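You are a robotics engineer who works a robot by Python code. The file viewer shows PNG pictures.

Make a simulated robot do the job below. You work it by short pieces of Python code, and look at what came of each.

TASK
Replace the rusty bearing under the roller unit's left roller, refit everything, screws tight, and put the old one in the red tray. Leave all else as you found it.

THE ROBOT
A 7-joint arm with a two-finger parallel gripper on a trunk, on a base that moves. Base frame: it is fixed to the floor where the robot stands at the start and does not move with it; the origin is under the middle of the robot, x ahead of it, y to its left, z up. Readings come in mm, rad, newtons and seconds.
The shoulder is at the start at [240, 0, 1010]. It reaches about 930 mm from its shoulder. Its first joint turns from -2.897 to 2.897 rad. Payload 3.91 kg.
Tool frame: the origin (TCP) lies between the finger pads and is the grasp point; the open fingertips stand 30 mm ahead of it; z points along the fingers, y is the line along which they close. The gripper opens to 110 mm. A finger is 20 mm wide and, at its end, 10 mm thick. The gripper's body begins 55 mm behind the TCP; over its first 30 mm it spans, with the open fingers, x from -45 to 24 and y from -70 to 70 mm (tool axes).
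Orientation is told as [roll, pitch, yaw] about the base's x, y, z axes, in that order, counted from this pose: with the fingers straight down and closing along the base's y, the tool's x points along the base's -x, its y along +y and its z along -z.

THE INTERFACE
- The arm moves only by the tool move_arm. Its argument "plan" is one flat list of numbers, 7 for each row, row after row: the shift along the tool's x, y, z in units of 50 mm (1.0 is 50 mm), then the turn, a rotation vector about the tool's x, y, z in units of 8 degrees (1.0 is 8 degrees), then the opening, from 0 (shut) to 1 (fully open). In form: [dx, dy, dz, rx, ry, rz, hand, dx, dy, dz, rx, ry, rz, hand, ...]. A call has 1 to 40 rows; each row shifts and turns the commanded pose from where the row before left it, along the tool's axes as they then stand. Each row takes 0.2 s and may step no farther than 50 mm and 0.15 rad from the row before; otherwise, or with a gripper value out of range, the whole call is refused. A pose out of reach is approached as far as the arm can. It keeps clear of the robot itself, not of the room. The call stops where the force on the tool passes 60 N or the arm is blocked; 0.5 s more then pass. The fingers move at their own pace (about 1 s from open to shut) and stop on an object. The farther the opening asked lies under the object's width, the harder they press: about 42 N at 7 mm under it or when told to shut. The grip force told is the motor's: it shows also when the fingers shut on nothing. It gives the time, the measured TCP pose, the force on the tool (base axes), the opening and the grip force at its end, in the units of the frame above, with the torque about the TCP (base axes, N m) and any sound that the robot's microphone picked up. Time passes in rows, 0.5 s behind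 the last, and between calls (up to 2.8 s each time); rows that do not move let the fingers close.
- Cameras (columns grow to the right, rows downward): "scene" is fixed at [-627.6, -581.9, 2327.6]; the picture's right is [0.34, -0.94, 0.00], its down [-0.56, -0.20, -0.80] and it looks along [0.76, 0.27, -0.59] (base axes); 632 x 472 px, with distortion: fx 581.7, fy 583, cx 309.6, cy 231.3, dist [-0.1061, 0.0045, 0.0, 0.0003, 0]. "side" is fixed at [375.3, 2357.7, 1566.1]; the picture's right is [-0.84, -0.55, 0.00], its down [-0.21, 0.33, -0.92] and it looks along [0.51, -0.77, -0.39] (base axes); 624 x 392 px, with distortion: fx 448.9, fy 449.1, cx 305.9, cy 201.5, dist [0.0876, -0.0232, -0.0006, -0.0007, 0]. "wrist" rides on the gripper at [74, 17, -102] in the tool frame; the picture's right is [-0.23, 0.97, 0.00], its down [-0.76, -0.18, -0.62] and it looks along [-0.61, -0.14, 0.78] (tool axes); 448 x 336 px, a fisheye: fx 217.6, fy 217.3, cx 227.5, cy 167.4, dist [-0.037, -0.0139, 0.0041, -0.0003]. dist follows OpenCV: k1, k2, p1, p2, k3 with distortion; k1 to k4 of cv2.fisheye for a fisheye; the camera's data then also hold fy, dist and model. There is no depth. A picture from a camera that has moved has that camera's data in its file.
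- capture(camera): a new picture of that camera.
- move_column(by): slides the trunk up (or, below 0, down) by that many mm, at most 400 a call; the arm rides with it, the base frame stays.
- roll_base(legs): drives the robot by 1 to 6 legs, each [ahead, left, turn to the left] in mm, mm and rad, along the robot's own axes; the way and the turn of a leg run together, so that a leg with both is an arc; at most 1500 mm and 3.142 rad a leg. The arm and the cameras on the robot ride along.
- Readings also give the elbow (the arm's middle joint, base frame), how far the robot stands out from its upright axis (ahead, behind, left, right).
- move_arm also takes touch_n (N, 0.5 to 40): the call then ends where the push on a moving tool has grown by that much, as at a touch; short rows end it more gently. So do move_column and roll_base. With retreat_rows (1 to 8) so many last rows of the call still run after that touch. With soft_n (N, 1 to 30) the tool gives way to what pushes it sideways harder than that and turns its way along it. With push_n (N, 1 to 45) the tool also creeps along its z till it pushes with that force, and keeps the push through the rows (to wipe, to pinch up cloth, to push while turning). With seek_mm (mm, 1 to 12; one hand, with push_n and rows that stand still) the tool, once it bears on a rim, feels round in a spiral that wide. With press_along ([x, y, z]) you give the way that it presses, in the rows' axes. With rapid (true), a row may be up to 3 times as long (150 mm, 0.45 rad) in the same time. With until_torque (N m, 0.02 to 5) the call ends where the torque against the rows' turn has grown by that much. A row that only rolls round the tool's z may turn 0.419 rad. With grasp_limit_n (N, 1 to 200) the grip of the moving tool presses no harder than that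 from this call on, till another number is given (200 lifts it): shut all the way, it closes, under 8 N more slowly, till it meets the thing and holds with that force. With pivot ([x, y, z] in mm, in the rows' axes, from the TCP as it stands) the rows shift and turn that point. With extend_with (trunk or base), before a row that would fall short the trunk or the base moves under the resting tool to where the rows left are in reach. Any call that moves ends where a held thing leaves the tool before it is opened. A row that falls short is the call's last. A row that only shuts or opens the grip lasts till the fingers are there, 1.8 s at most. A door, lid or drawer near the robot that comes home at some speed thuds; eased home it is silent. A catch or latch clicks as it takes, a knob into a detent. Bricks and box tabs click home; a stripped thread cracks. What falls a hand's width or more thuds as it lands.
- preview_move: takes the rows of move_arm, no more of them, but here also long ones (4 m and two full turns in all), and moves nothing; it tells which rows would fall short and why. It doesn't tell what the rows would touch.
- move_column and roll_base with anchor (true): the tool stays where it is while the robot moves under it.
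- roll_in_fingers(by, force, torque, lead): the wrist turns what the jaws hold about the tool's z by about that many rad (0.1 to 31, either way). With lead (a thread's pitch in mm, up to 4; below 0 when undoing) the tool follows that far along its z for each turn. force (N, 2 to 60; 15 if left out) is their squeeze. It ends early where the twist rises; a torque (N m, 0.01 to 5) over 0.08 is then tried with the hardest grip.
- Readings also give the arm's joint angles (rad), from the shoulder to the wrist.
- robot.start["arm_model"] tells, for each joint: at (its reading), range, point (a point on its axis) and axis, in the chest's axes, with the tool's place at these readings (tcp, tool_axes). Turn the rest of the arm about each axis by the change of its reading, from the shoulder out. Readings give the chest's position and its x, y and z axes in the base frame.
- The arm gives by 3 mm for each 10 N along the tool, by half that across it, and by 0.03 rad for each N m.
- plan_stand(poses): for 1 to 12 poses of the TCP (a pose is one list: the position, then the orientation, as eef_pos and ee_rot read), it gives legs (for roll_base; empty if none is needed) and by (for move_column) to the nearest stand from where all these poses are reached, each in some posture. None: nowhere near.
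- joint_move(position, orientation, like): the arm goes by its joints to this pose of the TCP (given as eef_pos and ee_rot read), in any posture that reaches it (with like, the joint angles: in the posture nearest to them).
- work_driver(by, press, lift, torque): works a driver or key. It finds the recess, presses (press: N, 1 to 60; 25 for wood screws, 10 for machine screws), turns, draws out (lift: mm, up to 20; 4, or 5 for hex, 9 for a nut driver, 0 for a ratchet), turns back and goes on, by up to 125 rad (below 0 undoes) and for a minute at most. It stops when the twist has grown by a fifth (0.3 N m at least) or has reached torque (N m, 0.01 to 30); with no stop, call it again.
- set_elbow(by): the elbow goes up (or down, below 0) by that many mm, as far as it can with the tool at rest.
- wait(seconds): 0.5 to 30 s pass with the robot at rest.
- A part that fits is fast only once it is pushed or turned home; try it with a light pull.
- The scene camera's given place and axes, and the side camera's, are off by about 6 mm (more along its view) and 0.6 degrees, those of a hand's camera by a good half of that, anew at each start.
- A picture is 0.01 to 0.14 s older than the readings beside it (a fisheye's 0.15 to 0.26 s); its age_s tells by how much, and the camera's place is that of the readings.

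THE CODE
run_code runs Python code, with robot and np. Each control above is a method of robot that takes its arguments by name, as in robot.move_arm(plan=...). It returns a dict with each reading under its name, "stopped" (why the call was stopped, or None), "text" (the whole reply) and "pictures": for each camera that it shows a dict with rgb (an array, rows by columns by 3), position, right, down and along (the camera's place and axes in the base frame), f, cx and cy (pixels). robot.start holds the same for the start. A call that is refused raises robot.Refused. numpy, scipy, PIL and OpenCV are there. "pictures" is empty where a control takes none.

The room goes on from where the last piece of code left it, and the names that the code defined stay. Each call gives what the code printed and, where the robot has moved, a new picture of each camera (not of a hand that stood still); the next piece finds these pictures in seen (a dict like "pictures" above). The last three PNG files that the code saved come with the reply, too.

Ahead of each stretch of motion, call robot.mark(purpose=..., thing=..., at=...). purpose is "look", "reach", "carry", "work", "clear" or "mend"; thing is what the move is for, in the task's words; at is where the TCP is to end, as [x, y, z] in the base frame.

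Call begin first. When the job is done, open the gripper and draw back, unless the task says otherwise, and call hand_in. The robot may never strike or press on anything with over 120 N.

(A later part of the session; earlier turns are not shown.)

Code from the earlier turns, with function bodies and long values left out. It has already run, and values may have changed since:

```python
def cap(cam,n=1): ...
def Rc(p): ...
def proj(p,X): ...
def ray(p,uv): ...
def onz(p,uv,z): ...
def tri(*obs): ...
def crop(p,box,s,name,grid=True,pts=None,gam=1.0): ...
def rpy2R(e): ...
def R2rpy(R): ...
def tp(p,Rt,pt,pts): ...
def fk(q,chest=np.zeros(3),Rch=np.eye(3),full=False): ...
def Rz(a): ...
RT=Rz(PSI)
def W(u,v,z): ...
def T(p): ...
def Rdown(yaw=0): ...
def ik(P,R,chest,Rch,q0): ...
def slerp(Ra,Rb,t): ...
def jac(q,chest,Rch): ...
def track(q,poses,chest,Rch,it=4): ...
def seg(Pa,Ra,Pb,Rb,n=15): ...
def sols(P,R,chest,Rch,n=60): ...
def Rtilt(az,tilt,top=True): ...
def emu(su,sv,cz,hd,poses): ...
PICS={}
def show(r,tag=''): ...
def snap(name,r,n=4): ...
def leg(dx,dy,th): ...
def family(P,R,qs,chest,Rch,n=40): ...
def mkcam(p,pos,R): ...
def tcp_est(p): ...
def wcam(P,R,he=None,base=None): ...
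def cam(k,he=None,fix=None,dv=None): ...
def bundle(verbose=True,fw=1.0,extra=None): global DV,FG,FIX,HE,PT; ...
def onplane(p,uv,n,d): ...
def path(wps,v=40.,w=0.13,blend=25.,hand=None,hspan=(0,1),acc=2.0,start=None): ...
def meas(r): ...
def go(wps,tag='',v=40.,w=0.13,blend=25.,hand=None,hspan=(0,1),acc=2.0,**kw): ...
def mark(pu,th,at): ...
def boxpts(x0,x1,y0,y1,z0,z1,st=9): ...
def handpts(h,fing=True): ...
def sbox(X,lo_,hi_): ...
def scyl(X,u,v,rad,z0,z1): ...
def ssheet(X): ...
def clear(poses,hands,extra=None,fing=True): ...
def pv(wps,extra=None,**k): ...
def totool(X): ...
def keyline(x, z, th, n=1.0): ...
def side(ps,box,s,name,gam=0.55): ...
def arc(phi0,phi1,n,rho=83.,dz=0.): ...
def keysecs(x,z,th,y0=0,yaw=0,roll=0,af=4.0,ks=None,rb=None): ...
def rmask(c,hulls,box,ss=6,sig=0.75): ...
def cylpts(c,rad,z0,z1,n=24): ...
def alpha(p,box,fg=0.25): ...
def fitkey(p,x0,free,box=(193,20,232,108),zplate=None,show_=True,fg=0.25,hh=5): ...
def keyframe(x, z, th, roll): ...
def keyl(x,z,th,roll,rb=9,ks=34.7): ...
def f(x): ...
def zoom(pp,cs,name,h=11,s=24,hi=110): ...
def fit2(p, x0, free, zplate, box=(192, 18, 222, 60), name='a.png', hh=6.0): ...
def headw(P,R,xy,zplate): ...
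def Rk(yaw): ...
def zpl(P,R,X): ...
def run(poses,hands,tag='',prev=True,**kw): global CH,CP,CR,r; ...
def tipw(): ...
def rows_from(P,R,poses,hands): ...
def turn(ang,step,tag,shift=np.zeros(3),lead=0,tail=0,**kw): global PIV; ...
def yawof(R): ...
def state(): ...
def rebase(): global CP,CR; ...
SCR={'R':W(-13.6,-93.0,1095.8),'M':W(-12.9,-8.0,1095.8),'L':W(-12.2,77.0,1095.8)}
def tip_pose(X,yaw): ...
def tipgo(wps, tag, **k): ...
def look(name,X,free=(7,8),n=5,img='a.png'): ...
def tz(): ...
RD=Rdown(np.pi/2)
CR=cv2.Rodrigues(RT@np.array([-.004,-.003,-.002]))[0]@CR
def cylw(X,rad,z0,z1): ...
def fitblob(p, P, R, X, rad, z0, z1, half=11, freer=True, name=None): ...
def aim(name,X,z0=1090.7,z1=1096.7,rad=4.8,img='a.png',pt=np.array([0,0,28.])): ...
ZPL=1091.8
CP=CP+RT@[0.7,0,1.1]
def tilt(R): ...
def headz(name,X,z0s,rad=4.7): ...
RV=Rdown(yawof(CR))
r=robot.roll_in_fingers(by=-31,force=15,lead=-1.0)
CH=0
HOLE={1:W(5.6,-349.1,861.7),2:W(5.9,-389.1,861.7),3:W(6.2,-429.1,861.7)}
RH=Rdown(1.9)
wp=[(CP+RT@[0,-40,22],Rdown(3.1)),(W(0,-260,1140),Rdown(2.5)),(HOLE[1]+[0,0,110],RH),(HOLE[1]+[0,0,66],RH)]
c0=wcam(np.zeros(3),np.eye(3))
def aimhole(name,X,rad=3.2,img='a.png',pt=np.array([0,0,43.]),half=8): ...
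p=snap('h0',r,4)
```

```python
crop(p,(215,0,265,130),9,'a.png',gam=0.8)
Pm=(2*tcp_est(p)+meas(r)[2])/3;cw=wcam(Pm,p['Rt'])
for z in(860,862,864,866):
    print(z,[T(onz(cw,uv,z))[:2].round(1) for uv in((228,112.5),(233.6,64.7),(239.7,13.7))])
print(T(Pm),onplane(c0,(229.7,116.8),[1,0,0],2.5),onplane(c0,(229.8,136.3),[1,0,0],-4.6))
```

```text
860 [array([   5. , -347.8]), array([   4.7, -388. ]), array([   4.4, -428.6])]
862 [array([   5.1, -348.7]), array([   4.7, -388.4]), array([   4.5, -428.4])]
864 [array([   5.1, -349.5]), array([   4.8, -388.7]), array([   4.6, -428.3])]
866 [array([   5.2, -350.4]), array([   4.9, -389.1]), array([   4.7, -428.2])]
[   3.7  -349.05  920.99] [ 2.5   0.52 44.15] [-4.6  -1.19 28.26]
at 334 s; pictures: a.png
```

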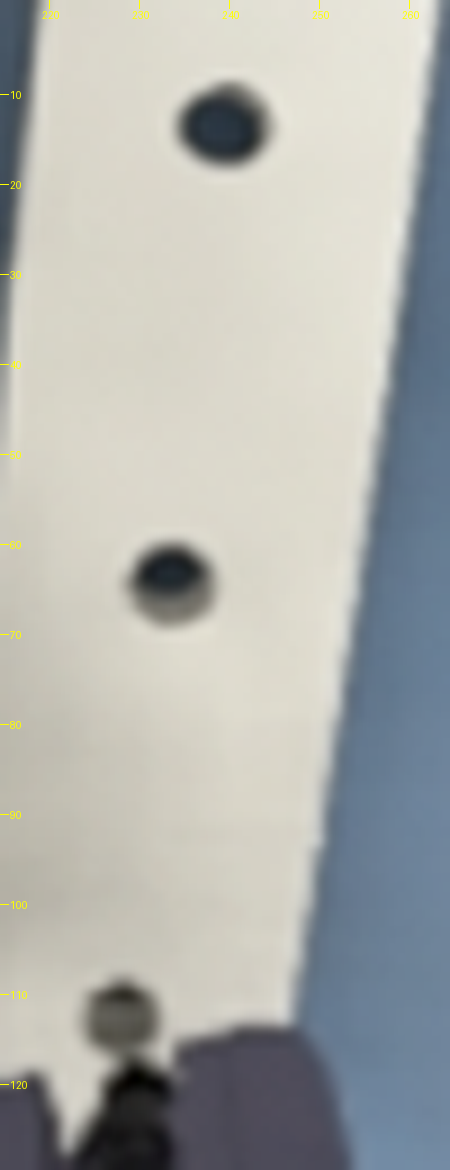

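```python
HOLE={1:W(5.1,-348.5,861.5),2:W(4.7,-388.4,861.5),3:W(4.5,-428.4,861.5)}
CR=slerp(CR,p['Rt'],0.8)
tip=np.array([0.6,0.2,44.])
tg=HOLE[1]-RH@tip+[0,0,4]+0.5*(CP-Pm)
go([(tg,RH)],'near',v=4)
p=snap('h1',r,4);Pm=(2*tcp_est(p)+meas(r)[2])/3;cw=wcam(Pm,p['Rt'])
crop(p,(205,45,255,145),12,'a.png',gam=0.8,pts=proj(cw,np.r_[cylpts(HOLE[1],3.5,861.5,861.5),cylpts(HOLE[2],3.5,861.5,861.5)]))
print(T(Pm+p['Rt']@tip),T(HOLE[1]))
```

```text
near t 334.8 stop None | T [   5.4 -345.9  910.4] F [ 0.2  0.3 -0.1] tq [ 0.02 -0.05 -0.04] w 7.8 ff 19.5
   q [0.756, 1.543, -1.646, 1.222, 1.571, -1.492, -1.745] elbow [-357. -369. 1146.] chest z 1156.7 {}
   >> ["joints allow a turn about the tool's z of: [4.712, -1.222]"]
   meas-cmd [-0.6  2.   1.5] [-0.5  1.3  1.2] [-0. -0. -1.]
[   5.68 -347.12  866.31] [   5.1 -348.5  861.5]
at 335 s; pictures: scene, wrist, side, a.png
```

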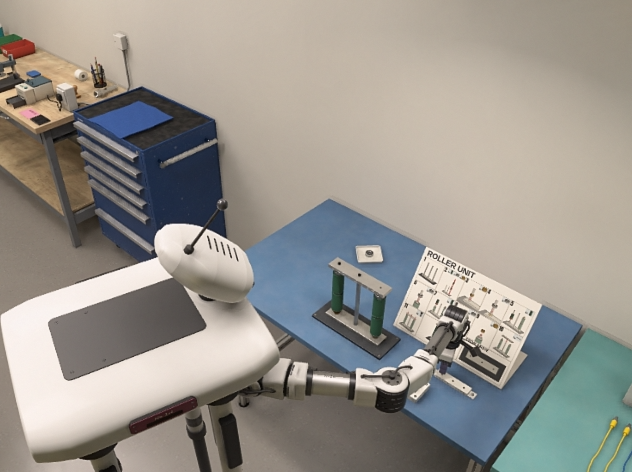

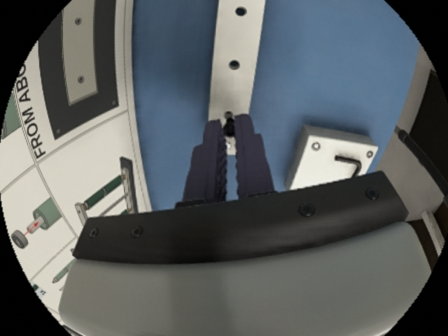

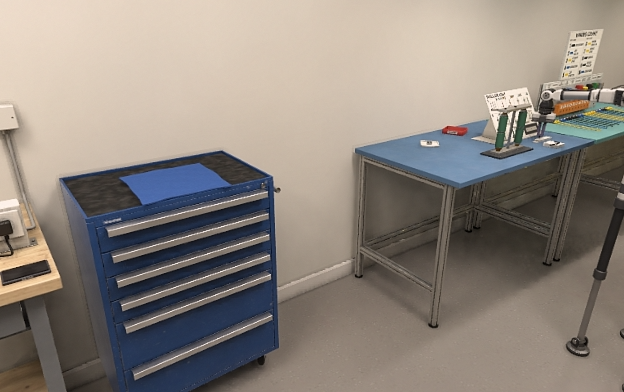

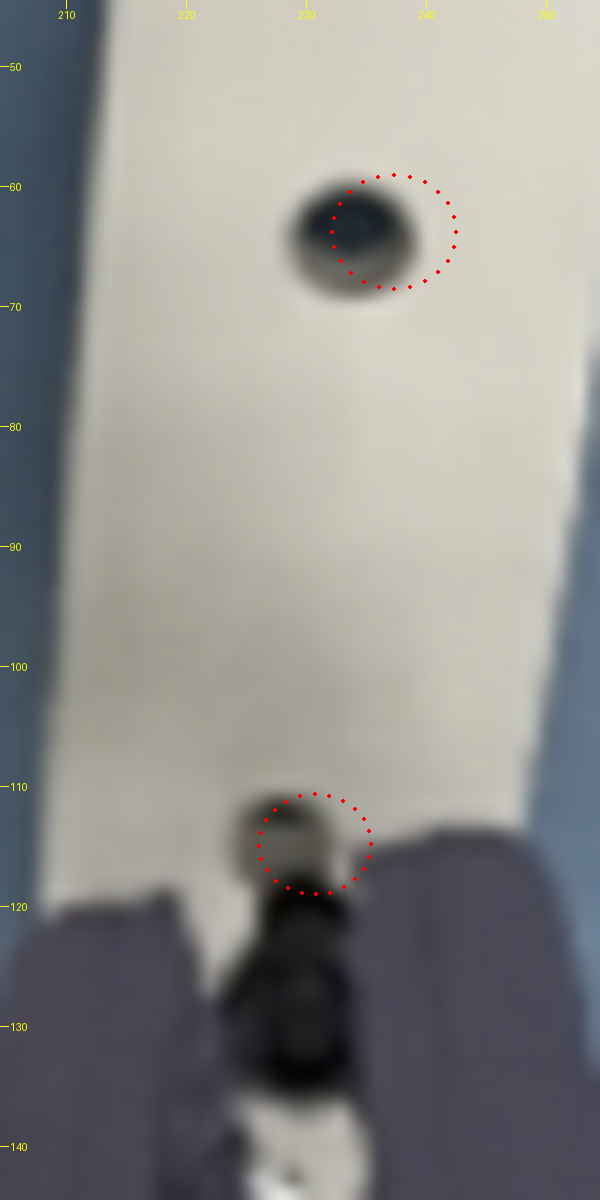

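```python
def rel(uv,z):   # point seen at uv on the level z, as a world offset from the TCP
    Pm=(2*tcp_est(p)+meas(r)[2])/3;P=np.r_[CP[:2],(Pm[2]+CP[2])/2];return onz(wcam(P,CR),uv,z)-P
d=rel((228.0,114.9),861.5);print(CR.T@d, CR.T@rel((233.9,64.4),861.5))
e=d-CR@tip;e[2]=0;print((e@RT))
go([(CP+e+[0,0,-2.5],CR)],'align',v=2)
p=snap('h2',r,4)
crop(p,(205,45,255,145),12,'a.png',gam=0.8,pts=proj(c0,cylpts(tip,3.5,45.5,45.5)))
```

```text
[ 2.51 -0.75 48.08] [39.6  12.08 48.08]
[ 1.52 -1.5   0.  ]
align t 335.7 stop None | T [   7.4 -348.9  906.8] F [ 0.7 -0.1  0.3] tq [ 0.03 -0.02  0.  ] w 7.8 ff 20.0
   q [0.747, 1.536, -1.648, 1.204, 1.567, -1.489, -1.752] elbow [-353. -365. 1140.] chest z 1156.7 {}
   >> ["joints allow a turn about the tool's z of: [4.712, -1.222]"]
   meas-cmd [-0.2  0.5  0.4] [ 0.4  1.6 -0.6] [ 1.9  0.6 -1. ]
at 336 s; pictures: scene, wrist, side, a.png
```

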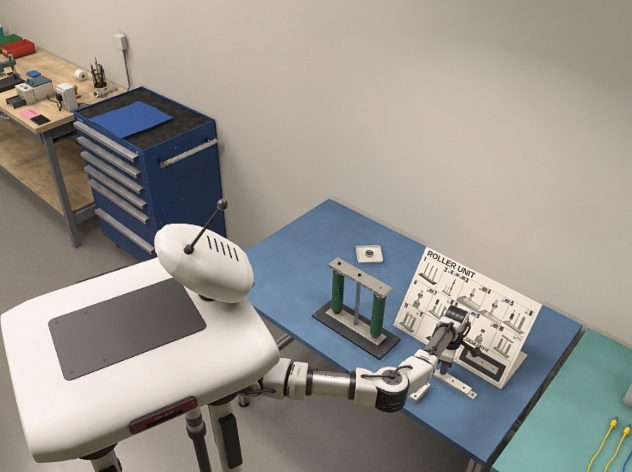

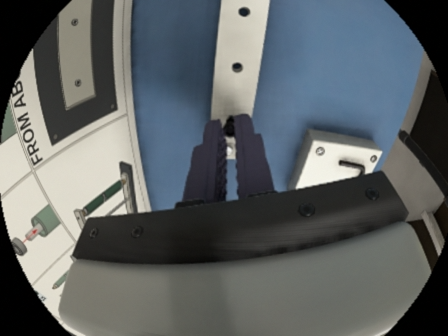

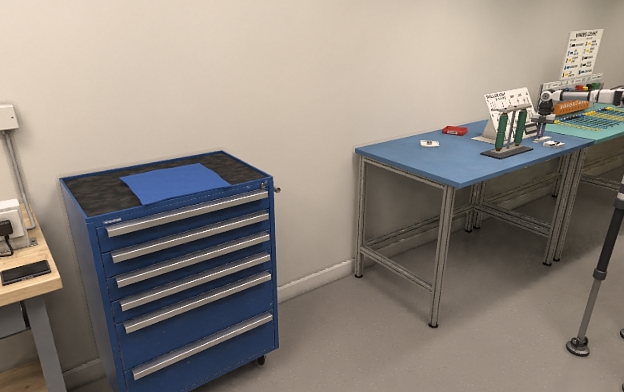

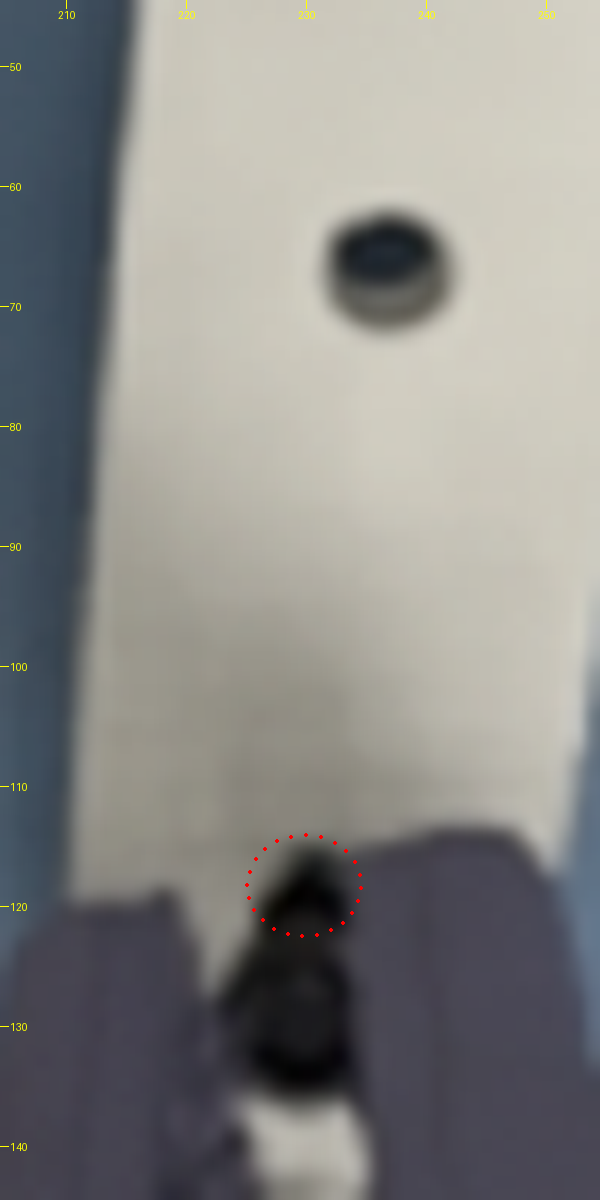

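```python
go([(CP+CR@np.array([-0.2,0.3,0])+[0,0,-2],CR),(CP+CR@np.array([-0.2,0.3,0])+[0,0,-14],CR)],'in',v=1.6,acc=1,blend=0.5,touch_n=3)
p=snap('h3',r,4);crop(p,(205,45,255,145),10,'a.png',gam=0.7)
```

```text
in t 336.9 stop stopped in row 3: the force on the tool changed by as much as was asked; the commanded pose now lies on the row's line, as far along as the tool got | T [   6.9 -348.5  906.6] F [-0.6  0.2  0.4] tq [-0.01  0.03 -0.06] w 7.8 ff 19.8
   q [0.75, 1.534, -1.646, 1.206, 1.564, -1.489, -1.752] elbow [-350. -369. 1143.] chest z 1156.7 {}
   >> ["joints allow a turn about the tool's z of: [4.712, -1.222]", "stopped in row 3: the force on the tool changed by as much as was asked; the commanded pose now lies on the row's line, as far along as the tool got"]
   meas-cmd [-0.6  0.8  0.7] [-0.3  0.8 -0.5] [ 1.9  0.6 -1. ]
at 337 s; pictures: scene, wrist, side, a.png
```

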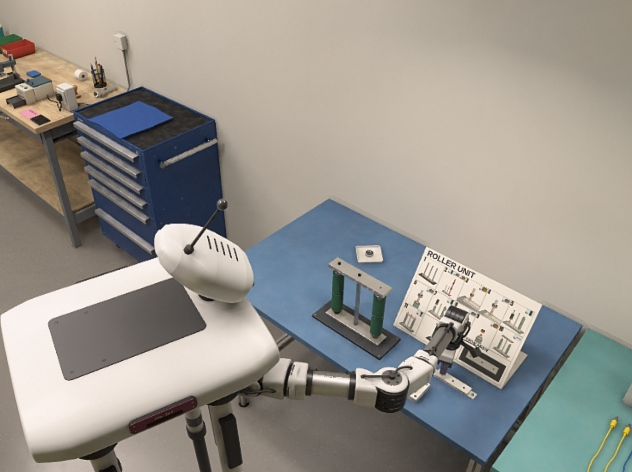

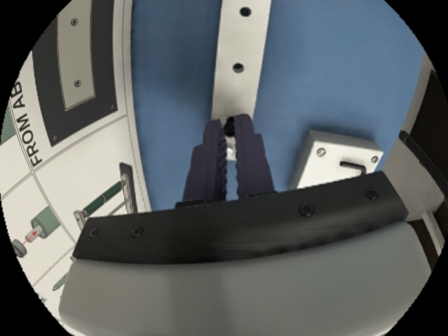

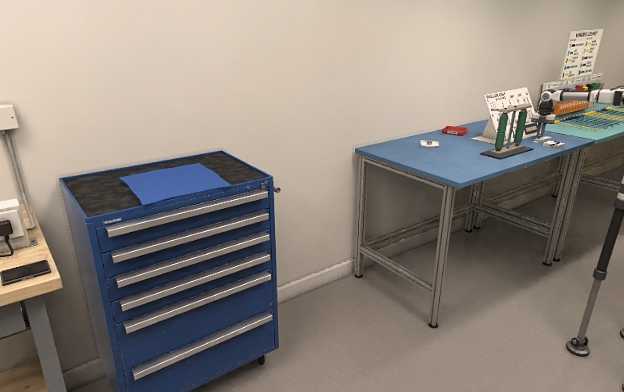

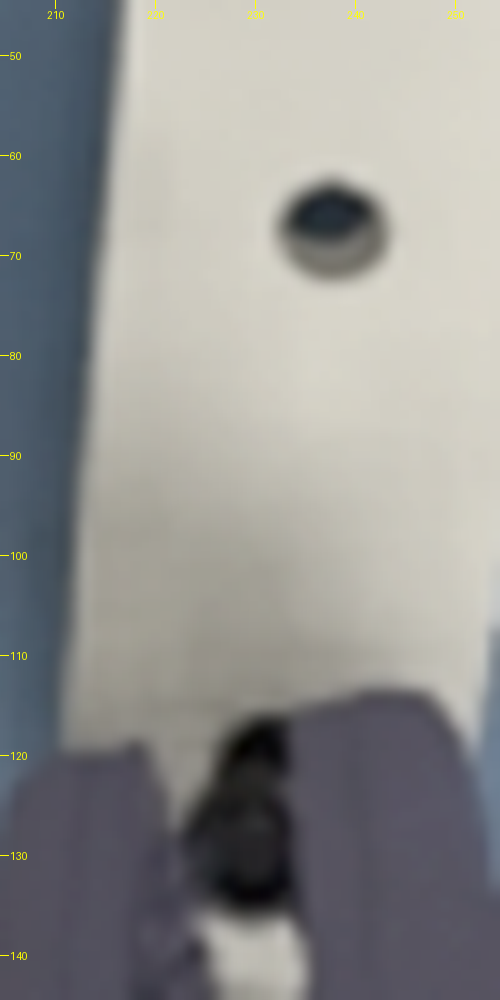

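```python
d2=CR.T@rel((237.8,67.4),861.5);d1=d2-np.array([37.3,12.9,0]);print(d2,d1)
tip=np.array([0.0,0.1,44.5]);print(proj(c0,[tip,tip+[2.5,0,0]]))
e=CR@(d1-tip);e[2]=0;print(CR.T@e)
go([(CP+e+[0,0,0.3],CR),(CP+e+[0,0,-14],CR)],'in',v=1.2,acc=1.5,blend=0.3,touch_n=3.5)
p=snap('h4',r,4);crop(p,(205,45,255,145),10,'a.png',gam=0.7)
```

```text
[37.7  14.19 44.4 ] [ 0.4   1.29 44.4 ]
[[229.91 119.66]
 [229.14 116.71]]
[0.4  1.19 0.  ]
in t 340.8 stop stopped in row 15: the force on the tool changed by as much as was asked; the commanded pose now lies on the row's line, as far along as the tool got | T [   5.4 -349.7  893.5] F [-0.4  0.4  0.1] tq [0.01 0.   0.  ] w 7.8 ff 20.1
   q [0.754, 1.515, -1.651, 1.208, 1.548, -1.478, -1.754] elbow [-355. -367. 1136.] chest z 1156.7 {}
   >> ["joints allow a turn about the tool's z of: [4.712, -1.222]", "stopped in row 15: the force on the tool changed by as much as was asked; the commanded pose now lies on the row's line, as far along as the tool got"]
   meas-cmd [-1.1  0.5 -0.2] [-1.1  0.9  0.1] [-0. -0. -1.]
at 341 s; pictures: scene, wrist, side, a.png
```

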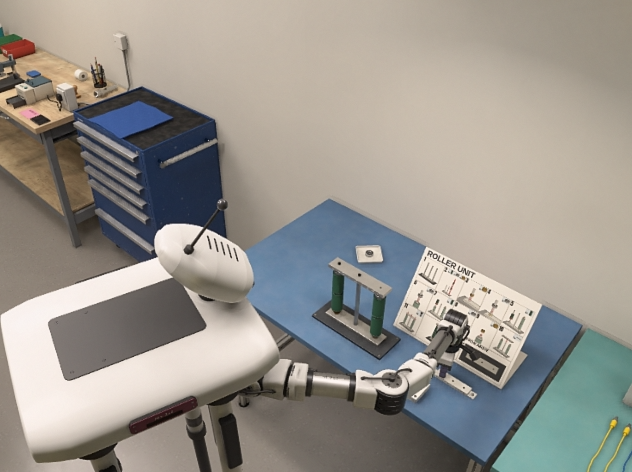

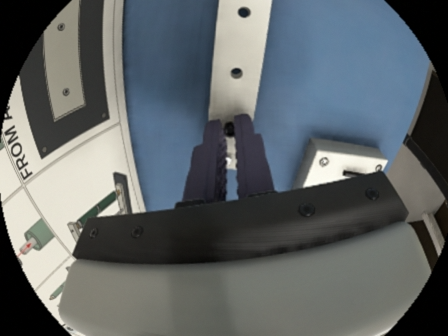

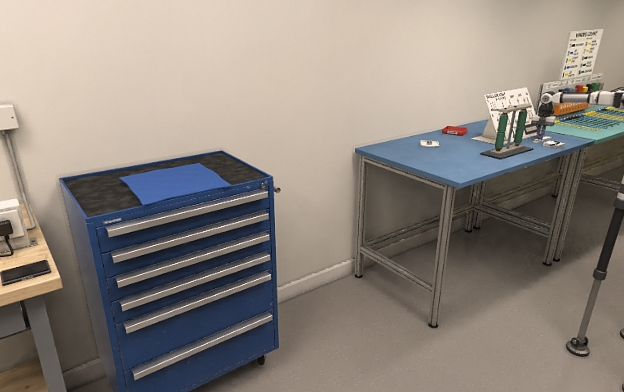

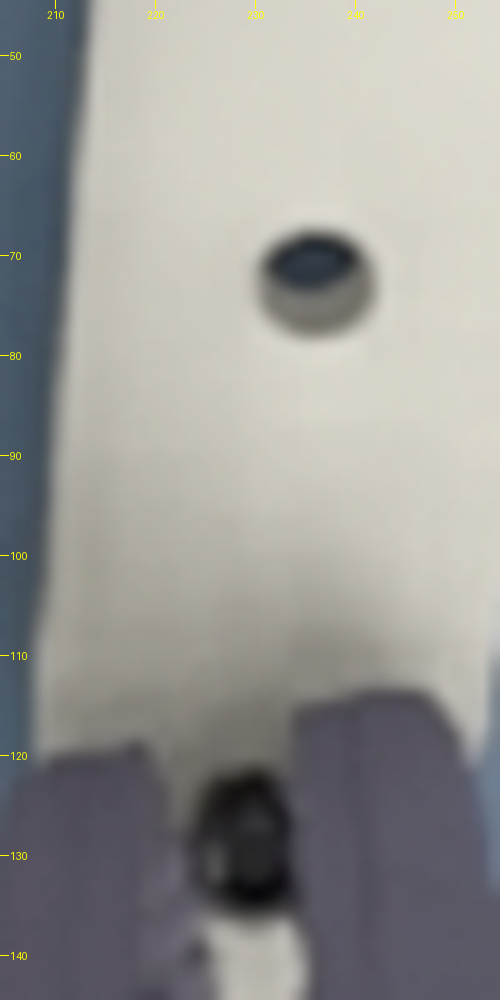

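```python
H1POSE=(CP.copy(),CR.copy())
mark('clear','right screw',CP+[0,0,30])
run([(CP,CR)]*2+[(CP+[0,0,3],CR)],[20]*3,'open')
mark('reach','middle screw',W(-13,-7.6,1124))
wp=[(CP+[0,0,80],RH),(W(-5,-250,1160),Rdown(1.7)),(W(-13,-30,1165),RD),(W(-13,-7.6,1135),RD)]
print(pv(wp,v=38,blend=50,acc=3.5))
go(wp,'toM',v=38,blend=50,acc=3.5)
e=aim('g0',SCR['M'],z0=ZPL,z1=ZPL+6,img=None)
go([(W(-13,-7.6,1124.3),RD)],'down',v=4)
e=aim('g1',SCR['M'],z0=ZPL,z1=ZPL+6)
```

```text
open t 342.2 stop None | T [   5.6 -349.9  896.6] F [ 0.   0.4 -0.1] tq [0.01 0.07 0.04] w 19.8 ff 0.0
   q [0.754, 1.517, -1.648, 1.21, 1.548, -1.482, -1.752] elbow [-353. -369. 1137.] chest z 1156.7 {}
   >> ["joints allow a turn about the tool's z of: [4.712, -1.222]"]
   meas-cmd [-0.9  0.2 -0.1] [-1.1  1.4 -0.7] [ 1.9  0.6 -1. ]
('every row is in reach', 18, {'table': (21.9, 0), 'block': (44.7, 0), 'holder': (9.9, 0), 'unit': (14.0, 17), 'sheet': (69.7, 0)})
toM t 346.2 stop None | T [ -13.3   -9.4 1136.5] F [ 0.1 -0.4  0.2] tq [ 0.    0.   -0.01] w 19.8 ff 0.1
   q [0.365, 1.915, -1.44, 1.477, 1.904, -1.721, -0.724] elbow [-276. -252. 1275.] chest z 1150.0 {}
   >> ["joints allow a turn about the tool's z of: [3.84, -2.269]"]
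   meas-cmd [-0.3 -1.8  1.5] [-1.8 -0.2  2.5] [ 3.  -3.   2.2]
g0 offset (table) [0.88 0.19] r 4.55 seen at [-13.7  -8.3]
down t 347.4 stop None | T [ -14.8   -7.2 1125.8] F [-0.1  0.3  0.2] tq [0. 0. 0.] w 19.8 ff 0.1
   q [0.367, 1.899, -1.447, 1.492, 1.892, -1.709, -0.716] elbow [-272. -254. 1266.] chest z 1150.0 {}
   >> ["joints allow a turn about the tool's z of: [3.84, -2.269]"]
   meas-cmd [-1.8  0.4  1.5] [-2.1  0.7  2.9] [ 3.  -3.   2.2]
g1 offset (table) [ 0.58 -1.8 ] r 4.43 seen at [-14.4  -9.4]
at 347 s; pictures: scene, wrist, side, a.png
```

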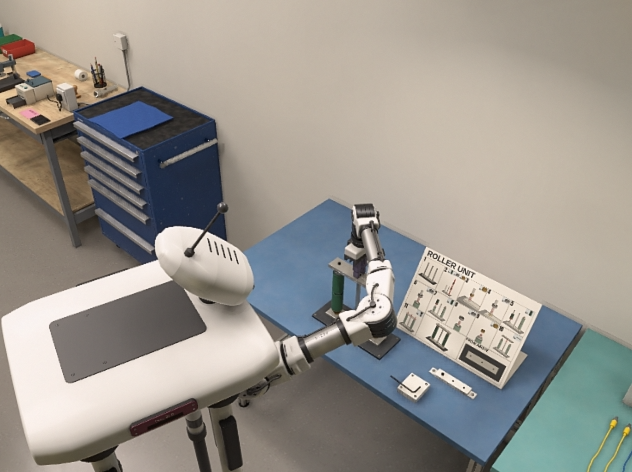

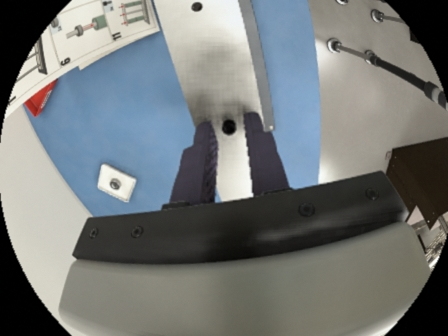

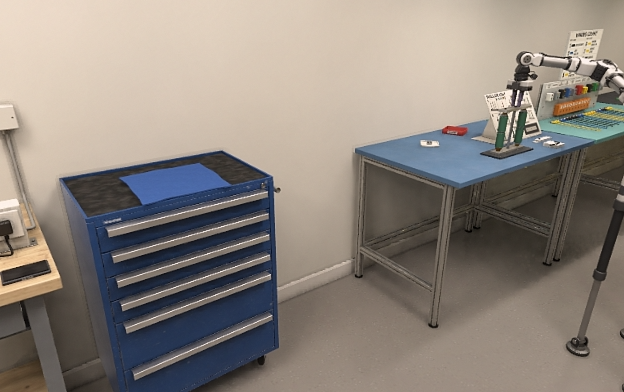

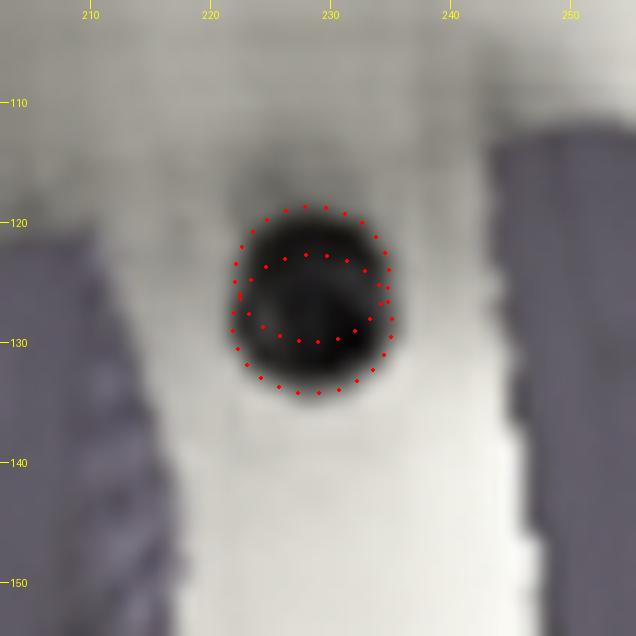

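```python
def sync(k=0.7):
    global CP,CR
    P,R,P2=meas(r);CP=CP+k*((P+P2)/2-CP);CR=slerp(CR,R,k)
sync(0.9)
e=aim('g1',SCR['M'],z0=ZPL,z1=ZPL+6,img=None)
go([(np.r_[(CP+e)[:2],1124.1],RD)],'centre',v=1.5)
e=aim('g2',SCR['M'],z0=ZPL,z1=ZPL+6,img=None)
def roll(by,lead,tag,**kw):
    global r,CH
    r=robot.roll_in_fingers(by=by,lead=lead,**kw);show(r,tag);print('   ',r['text'].split('chest axes')[1].split('\n')[1:])
    rebase();CH=0 if r['finger_force']>3 else r['width'];print('   yaw',round(yawof(CR),2),'tilt',tilt(CR))
if np.linalg.norm(e)<0.9:
    mark('work','middle screw',CP+[0,0,4])
    roll(-31,-0.4,'roll',force=15)
    p=snap('g3',r,4);crop(p,(200,90,260,150),12,'a.png',gam=0.7)
```

```text
g1 offset (table) [ 0.71 -1.28] r 4.47 seen at [-14.2  -8.8]
centre t 348.6 stop None | T [ -13.9   -9.6 1123.7] F [-0.7 -0.1  0. ] tq [-0.    0.01  0.01] w 19.8 ff 0.0
   q [0.37, 1.894, -1.449, 1.494, 1.887, -1.707, -0.717] elbow [-272. -258. 1267.] chest z 1150.0 {}
   >> ["joints allow a turn about the tool's z of: [3.84, -2.269]"]
   meas-cmd [ 0.1 -1.2 -0.4] [-0.4 -0.4  0.2] [ 3.  -5.   2.2]
g2 offset (table) [0.01 1.  ] r 4.62 seen at [-14.6  -8.3]
at 349 s; pictures: scene, wrist, side
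```

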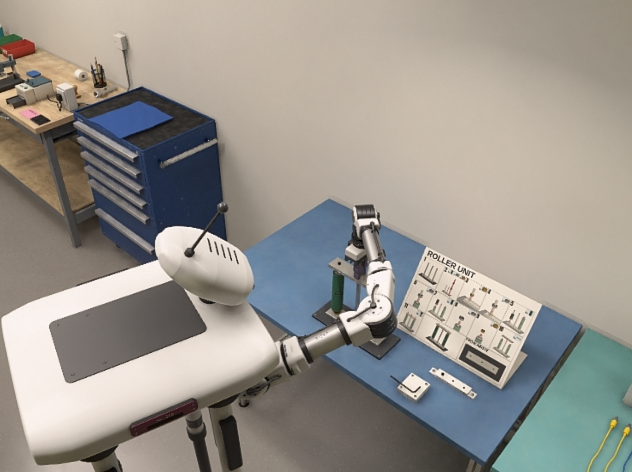

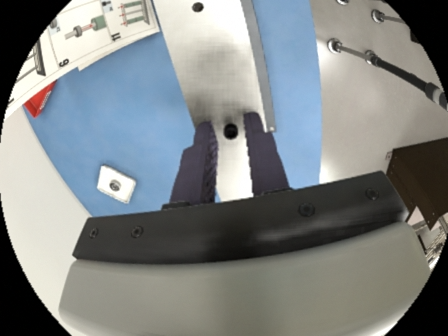

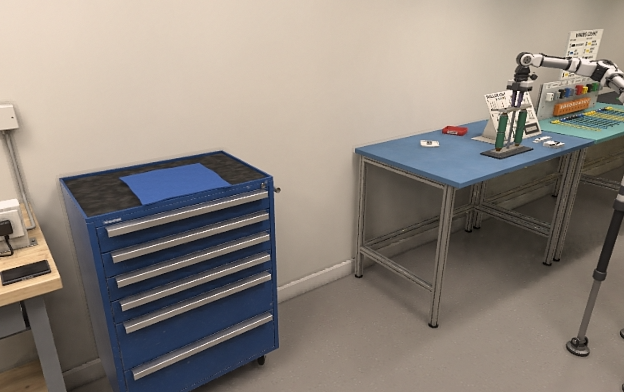

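```python
mark('work','middle screw',CP+[0,0,4])
roll(-31,-0.4,'roll',force=15)
p=snap('g3',r,4);crop(p,(200,90,260,150),12,'a.png',gam=0.7)
```

```text
roll t 417.8 stop None | T [ -13.9   -7.  1127.9] F [-0.6  0.8  0.2] tq [ 0.01 -0.04  0.01] w 15.5 ff 0.1
   q [0.276, 1.628, -1.134, 1.478, 1.583, -2.016, -2.604] elbow [-241. -241. 1179.] chest z 1143.9 {}
    ['fingers rolled: -17.628', 'strokes: 7']
   yaw -2.77 tilt [ 0.   -0.01]
at 418 s; pictures: scene, wrist, side, a.png
```

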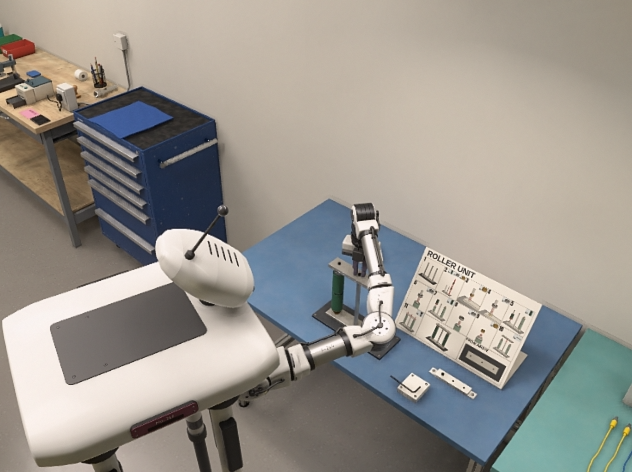

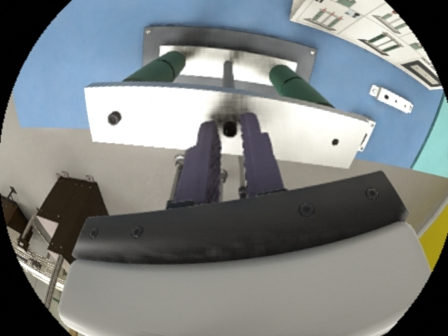

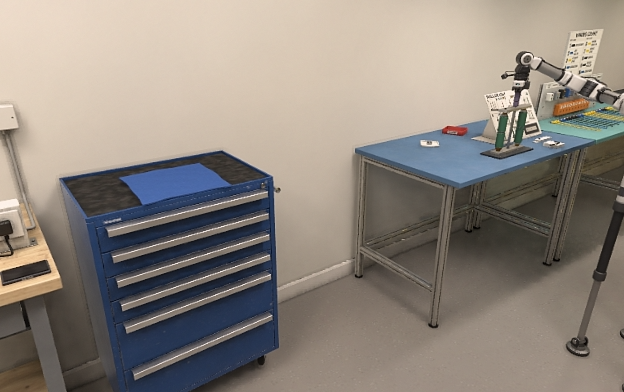

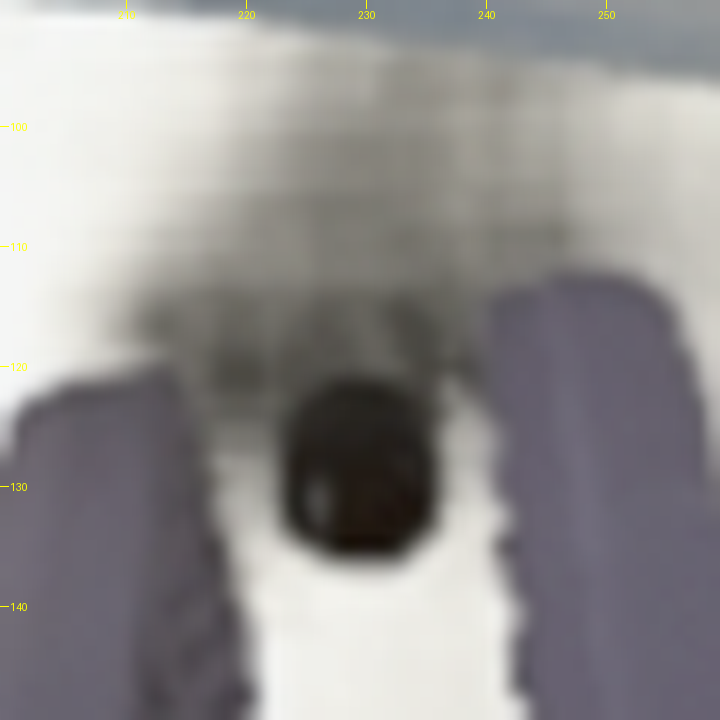

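```python
print(headz('g3',SCR['M'],[ZPL+2.8]))
go([(W(-13.6,-7.8,1124.2),Rdown(yawof(CR)))],'deeper',v=1.8)
e=aim('g4',SCR['M'],z0=ZPL+2.8,z1=ZPL+8.8,img=None)
roll(-31,-1.0,'roll',force=25)
p=snap('g5',r,4);crop(p,(200,90,260,150),12,'a.png',gam=0.7)
```

```text
[[-14.25  -7.97]]
deeper t 419.3 stop None | T [ -12.5   -8.5 1122.8] F [-0.   0.6  0.4] tq [ 0.01 -0.01 -0.01] w 15.5 ff 0.0
   q [0.319, 1.721, -1.26, 1.482, 1.702, -1.895, -2.615] elbow [-249. -254. 1209.] chest z 1146.0 {}
   >> ["joints allow a turn about the tool's z of: [5.76, -0.349]"]
   meas-cmd [ 1.1 -0.7 -1.4] [ 0.9 -0.3 -1.3] [-2.9  2.1  0. ]
g4 offset (table) [0.31 0.3 ] r 4.68 seen at [-12.9  -8.5]
roll t 459.6 stop it has come off its thread and is still held | T [ -13.2   -7.4 1128.8] F [-0.4 -0.6  0.1] tq [-0.03 -0.    0.01] w 8.2 ff 21.1
   q [0.295, 1.696, -1.206, 1.464, 1.663, -1.955, -2.611] elbow [-250. -245. 1201.] chest z 1143.7 {}
    ['fingers rolled: -9.425', 'strokes: 4', 'stopped: it has come off its thread and is still held']
   yaw -2.77 tilt [-0.01 -0.01]
at 460 s; pictures: scene, wrist, side, a.png
```

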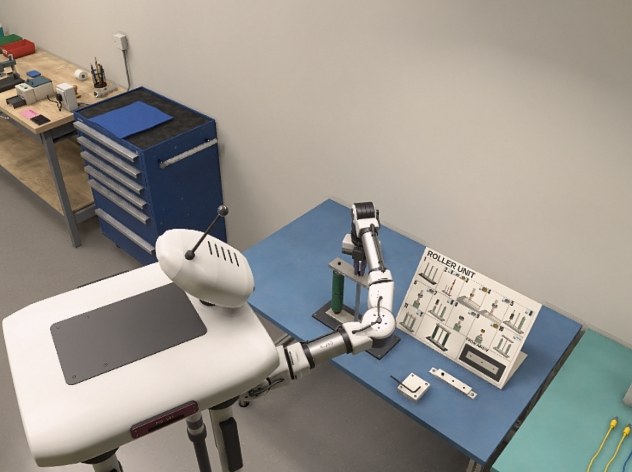

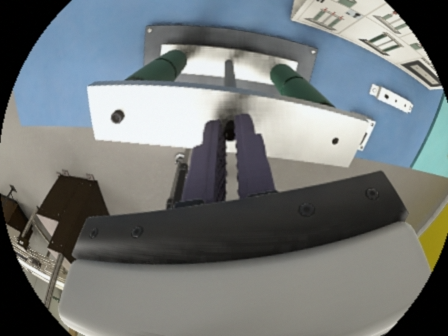

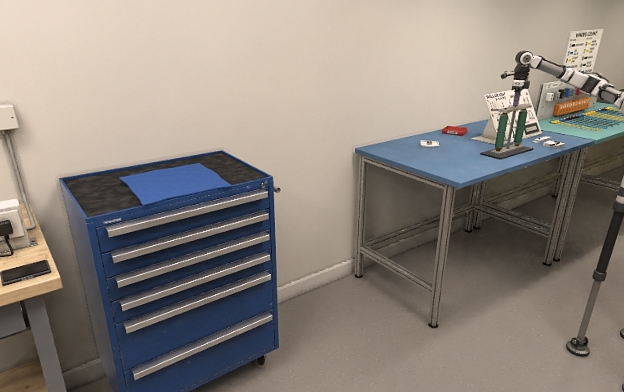

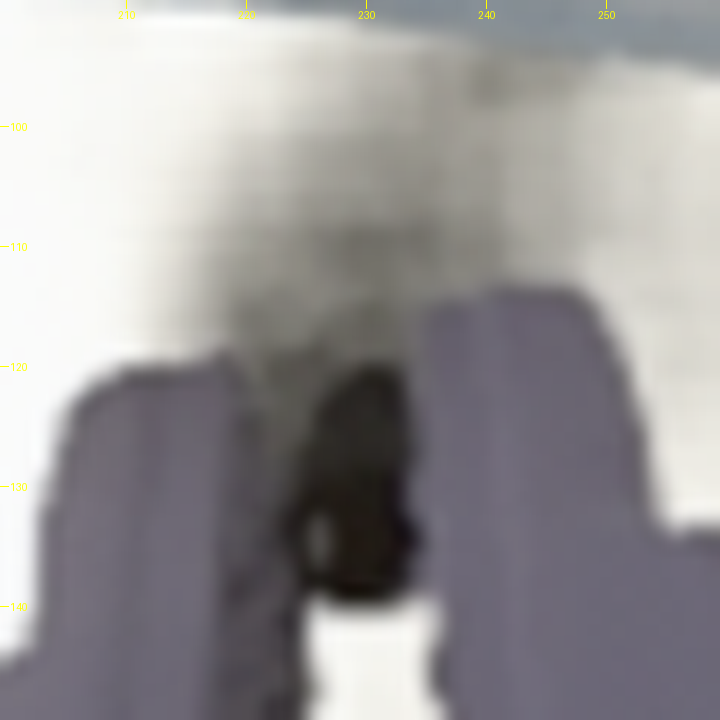

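```python
mark('carry','middle screw',HOLE[2]+[0,0,33])
go([(CP+[0,0,18],CR)],'lift',v=5,acc=2,grasp_limit_n=200)
p=snap('g6',r,4)
HOLE={1:W(5.6,-349.0,861.5),2:W(5.3,-389.0,861.5),3:W(5.0,-429.0,861.5)}
RH=Rdown(1.9)
wp=[(CP+RT@[0,-40,20],Rdown(3.35)),(W(0,-270,1140),Rdown(2.55)),(HOLE[2]+[0,0,110],RH),(HOLE[2]+[0,0,52],RH)]
print(pv(wp,np.array([[0,0,48.]]),v=24,w=0.09,blend=50,acc=4))
go(wp,'toH2',v=24,w=0.09,blend=50,acc=4)
p=snap('g7',r,4)
side([PICS['g6'],p],(205,50,255,150),11,'a.png',gam=0.7)
```

```text
lift t 461.0 stop None | T [ -13.8   -7.6 1147.2] F [-1.1  0.3  0.3] tq [ 0.02 -0.02 -0.01] w 8.4 ff 41.8
   q [0.321, 1.824, -1.302, 1.438, 1.796, -1.873, -2.637] elbow [-261. -247. 1242.] chest z 1140.6 {}
   >> ["joints allow a turn about the tool's z of: [5.76, -0.349]"]
   meas-cmd [-0.7 -0.1 -0.5] [-1.5 -0.  -1.7] [0. 0. 0.]
('every row is in reach', 26, {'table': (15.5, 25), 'block': (67.7, 25), 'holder': (3.5, 25), 'unit': (10.0, 0), 'sheet': (75.9, 25)})
toH2 t 466.7 stop None | T [   6.1 -391.8  912.9] F [-0.3 -0.6  0.1] tq [-0.02  0.02  0.  ] w 8.4 ff 41.6
   q [0.761, 1.546, -1.595, 1.11, 1.559, -1.536, -1.864] elbow [-357. -369. 1129.] chest z 1139.1 {}
   >> ["joints allow a turn about the tool's z of: [4.887, -1.047]"]
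   meas-cmd [ 0.8 -2.8 -0.6] [-0.1  0.4 -1.5] [-0.9 -0.3 -0. ]
at 467 s; pictures: scene, wrist, side, a.png
```

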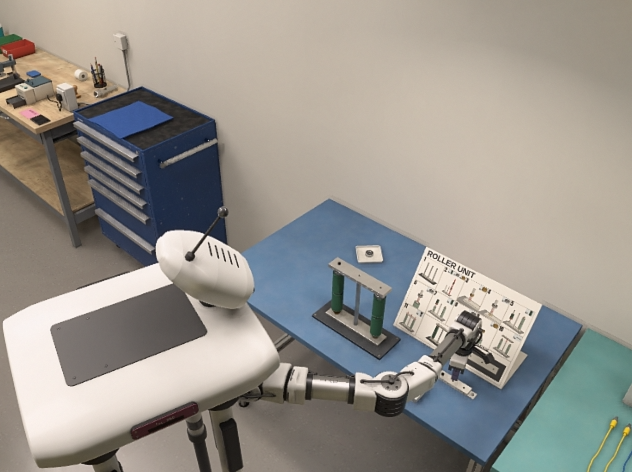

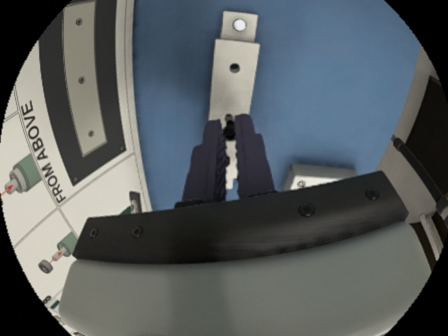

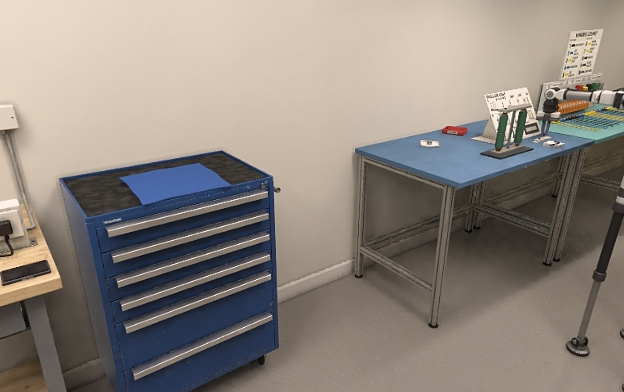

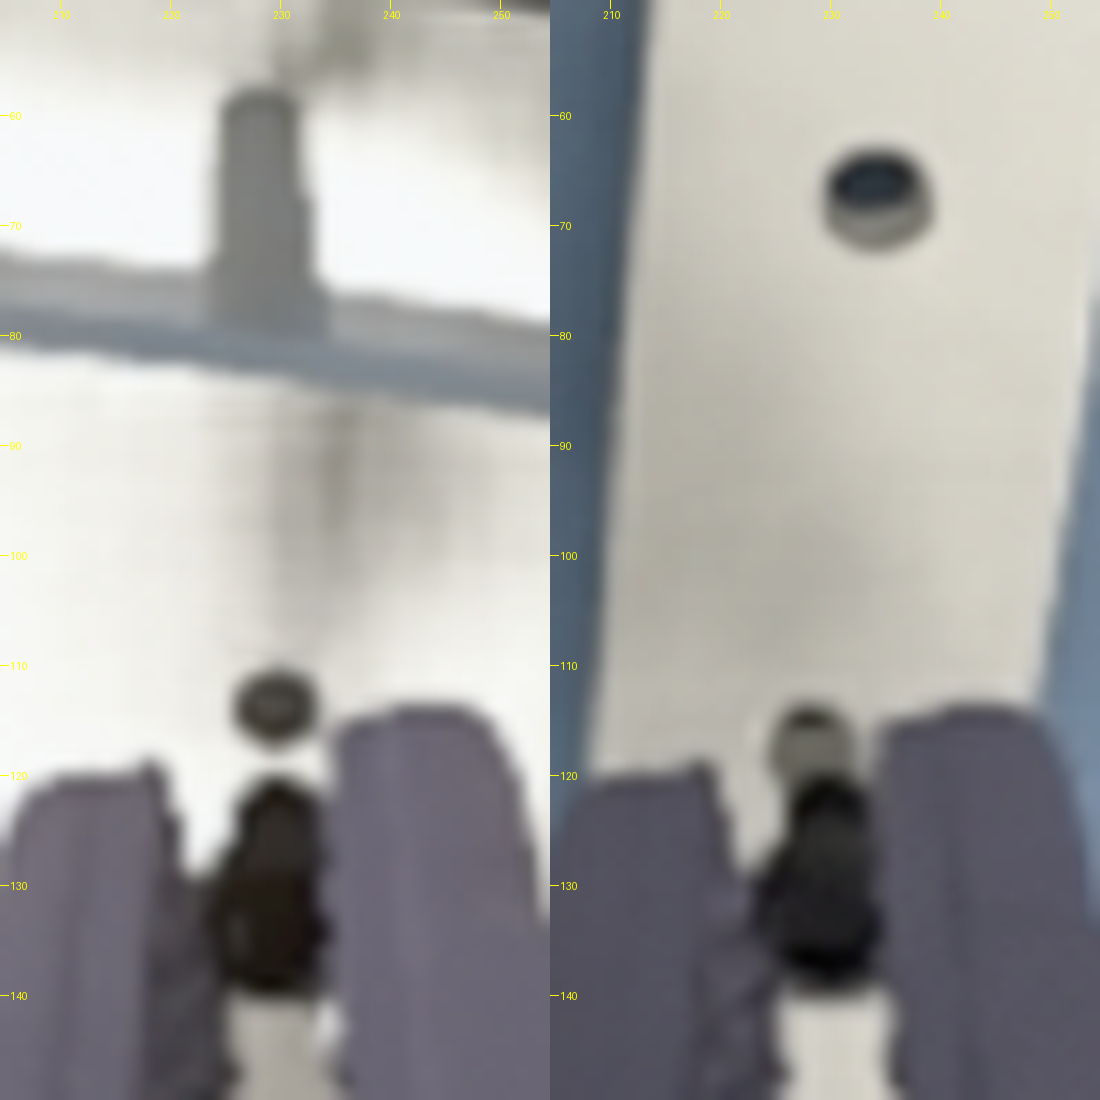

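```python
sync(0.5)
tip=np.array([0.0,0.0,onplane(c0,(229.7,119.9),[1,0,0],2.5)[2]]);print(tip)
def holeoff(uvs,offs,z=861.5):
    ds=[CR.T@(rel(uv,z)-RT@np.array([0,-o,0.])) for uv,o in zip(uvs,offs)];print('hole in tool',np.round(ds,2))
    e=CR@(np.mean(ds,0)-tip);e[2]=0;return e
e=holeoff([(228.3,117.4),(234.3,67.6)],[0,40]);print(e@RT)
go([(np.r_[(CP+e)[:2],861.5+tip[2]+2.5],CR)],'align',v=3)
p=snap('g8',r,4);crop(p,(205,50,255,150),11,'a.png',gam=0.7,pts=proj(c0,cylpts(tip,3.5,tip[2]+2.5,tip[2]+2.5)))
```

```text
[ 0.    0.   38.99]
hole in tool [[-1.14 -1.37 51.42]
 [-1.33 -1.17 51.42]]
[0.81 1.57 0.  ]
align t 468.2 stop None | T [   4.9 -387.4  903.3] F [0.1 0.4 0.4] tq [ 0.03  0.01 -0.03] w 8.4 ff 41.9
   q [0.761, 1.539, -1.616, 1.119, 1.56, -1.515, -1.855] elbow [-356. -367. 1125.] chest z 1141.2 {}
   >> ["joints allow a turn about the tool's z of: [4.887, -1.047]"]
   meas-cmd [-1.4  0.6  0.3] [-2.5 -0.4  0.1] [-0.5 -0.2 -0. ]
at 468 s; pictures: scene, wrist, side, a.png
```

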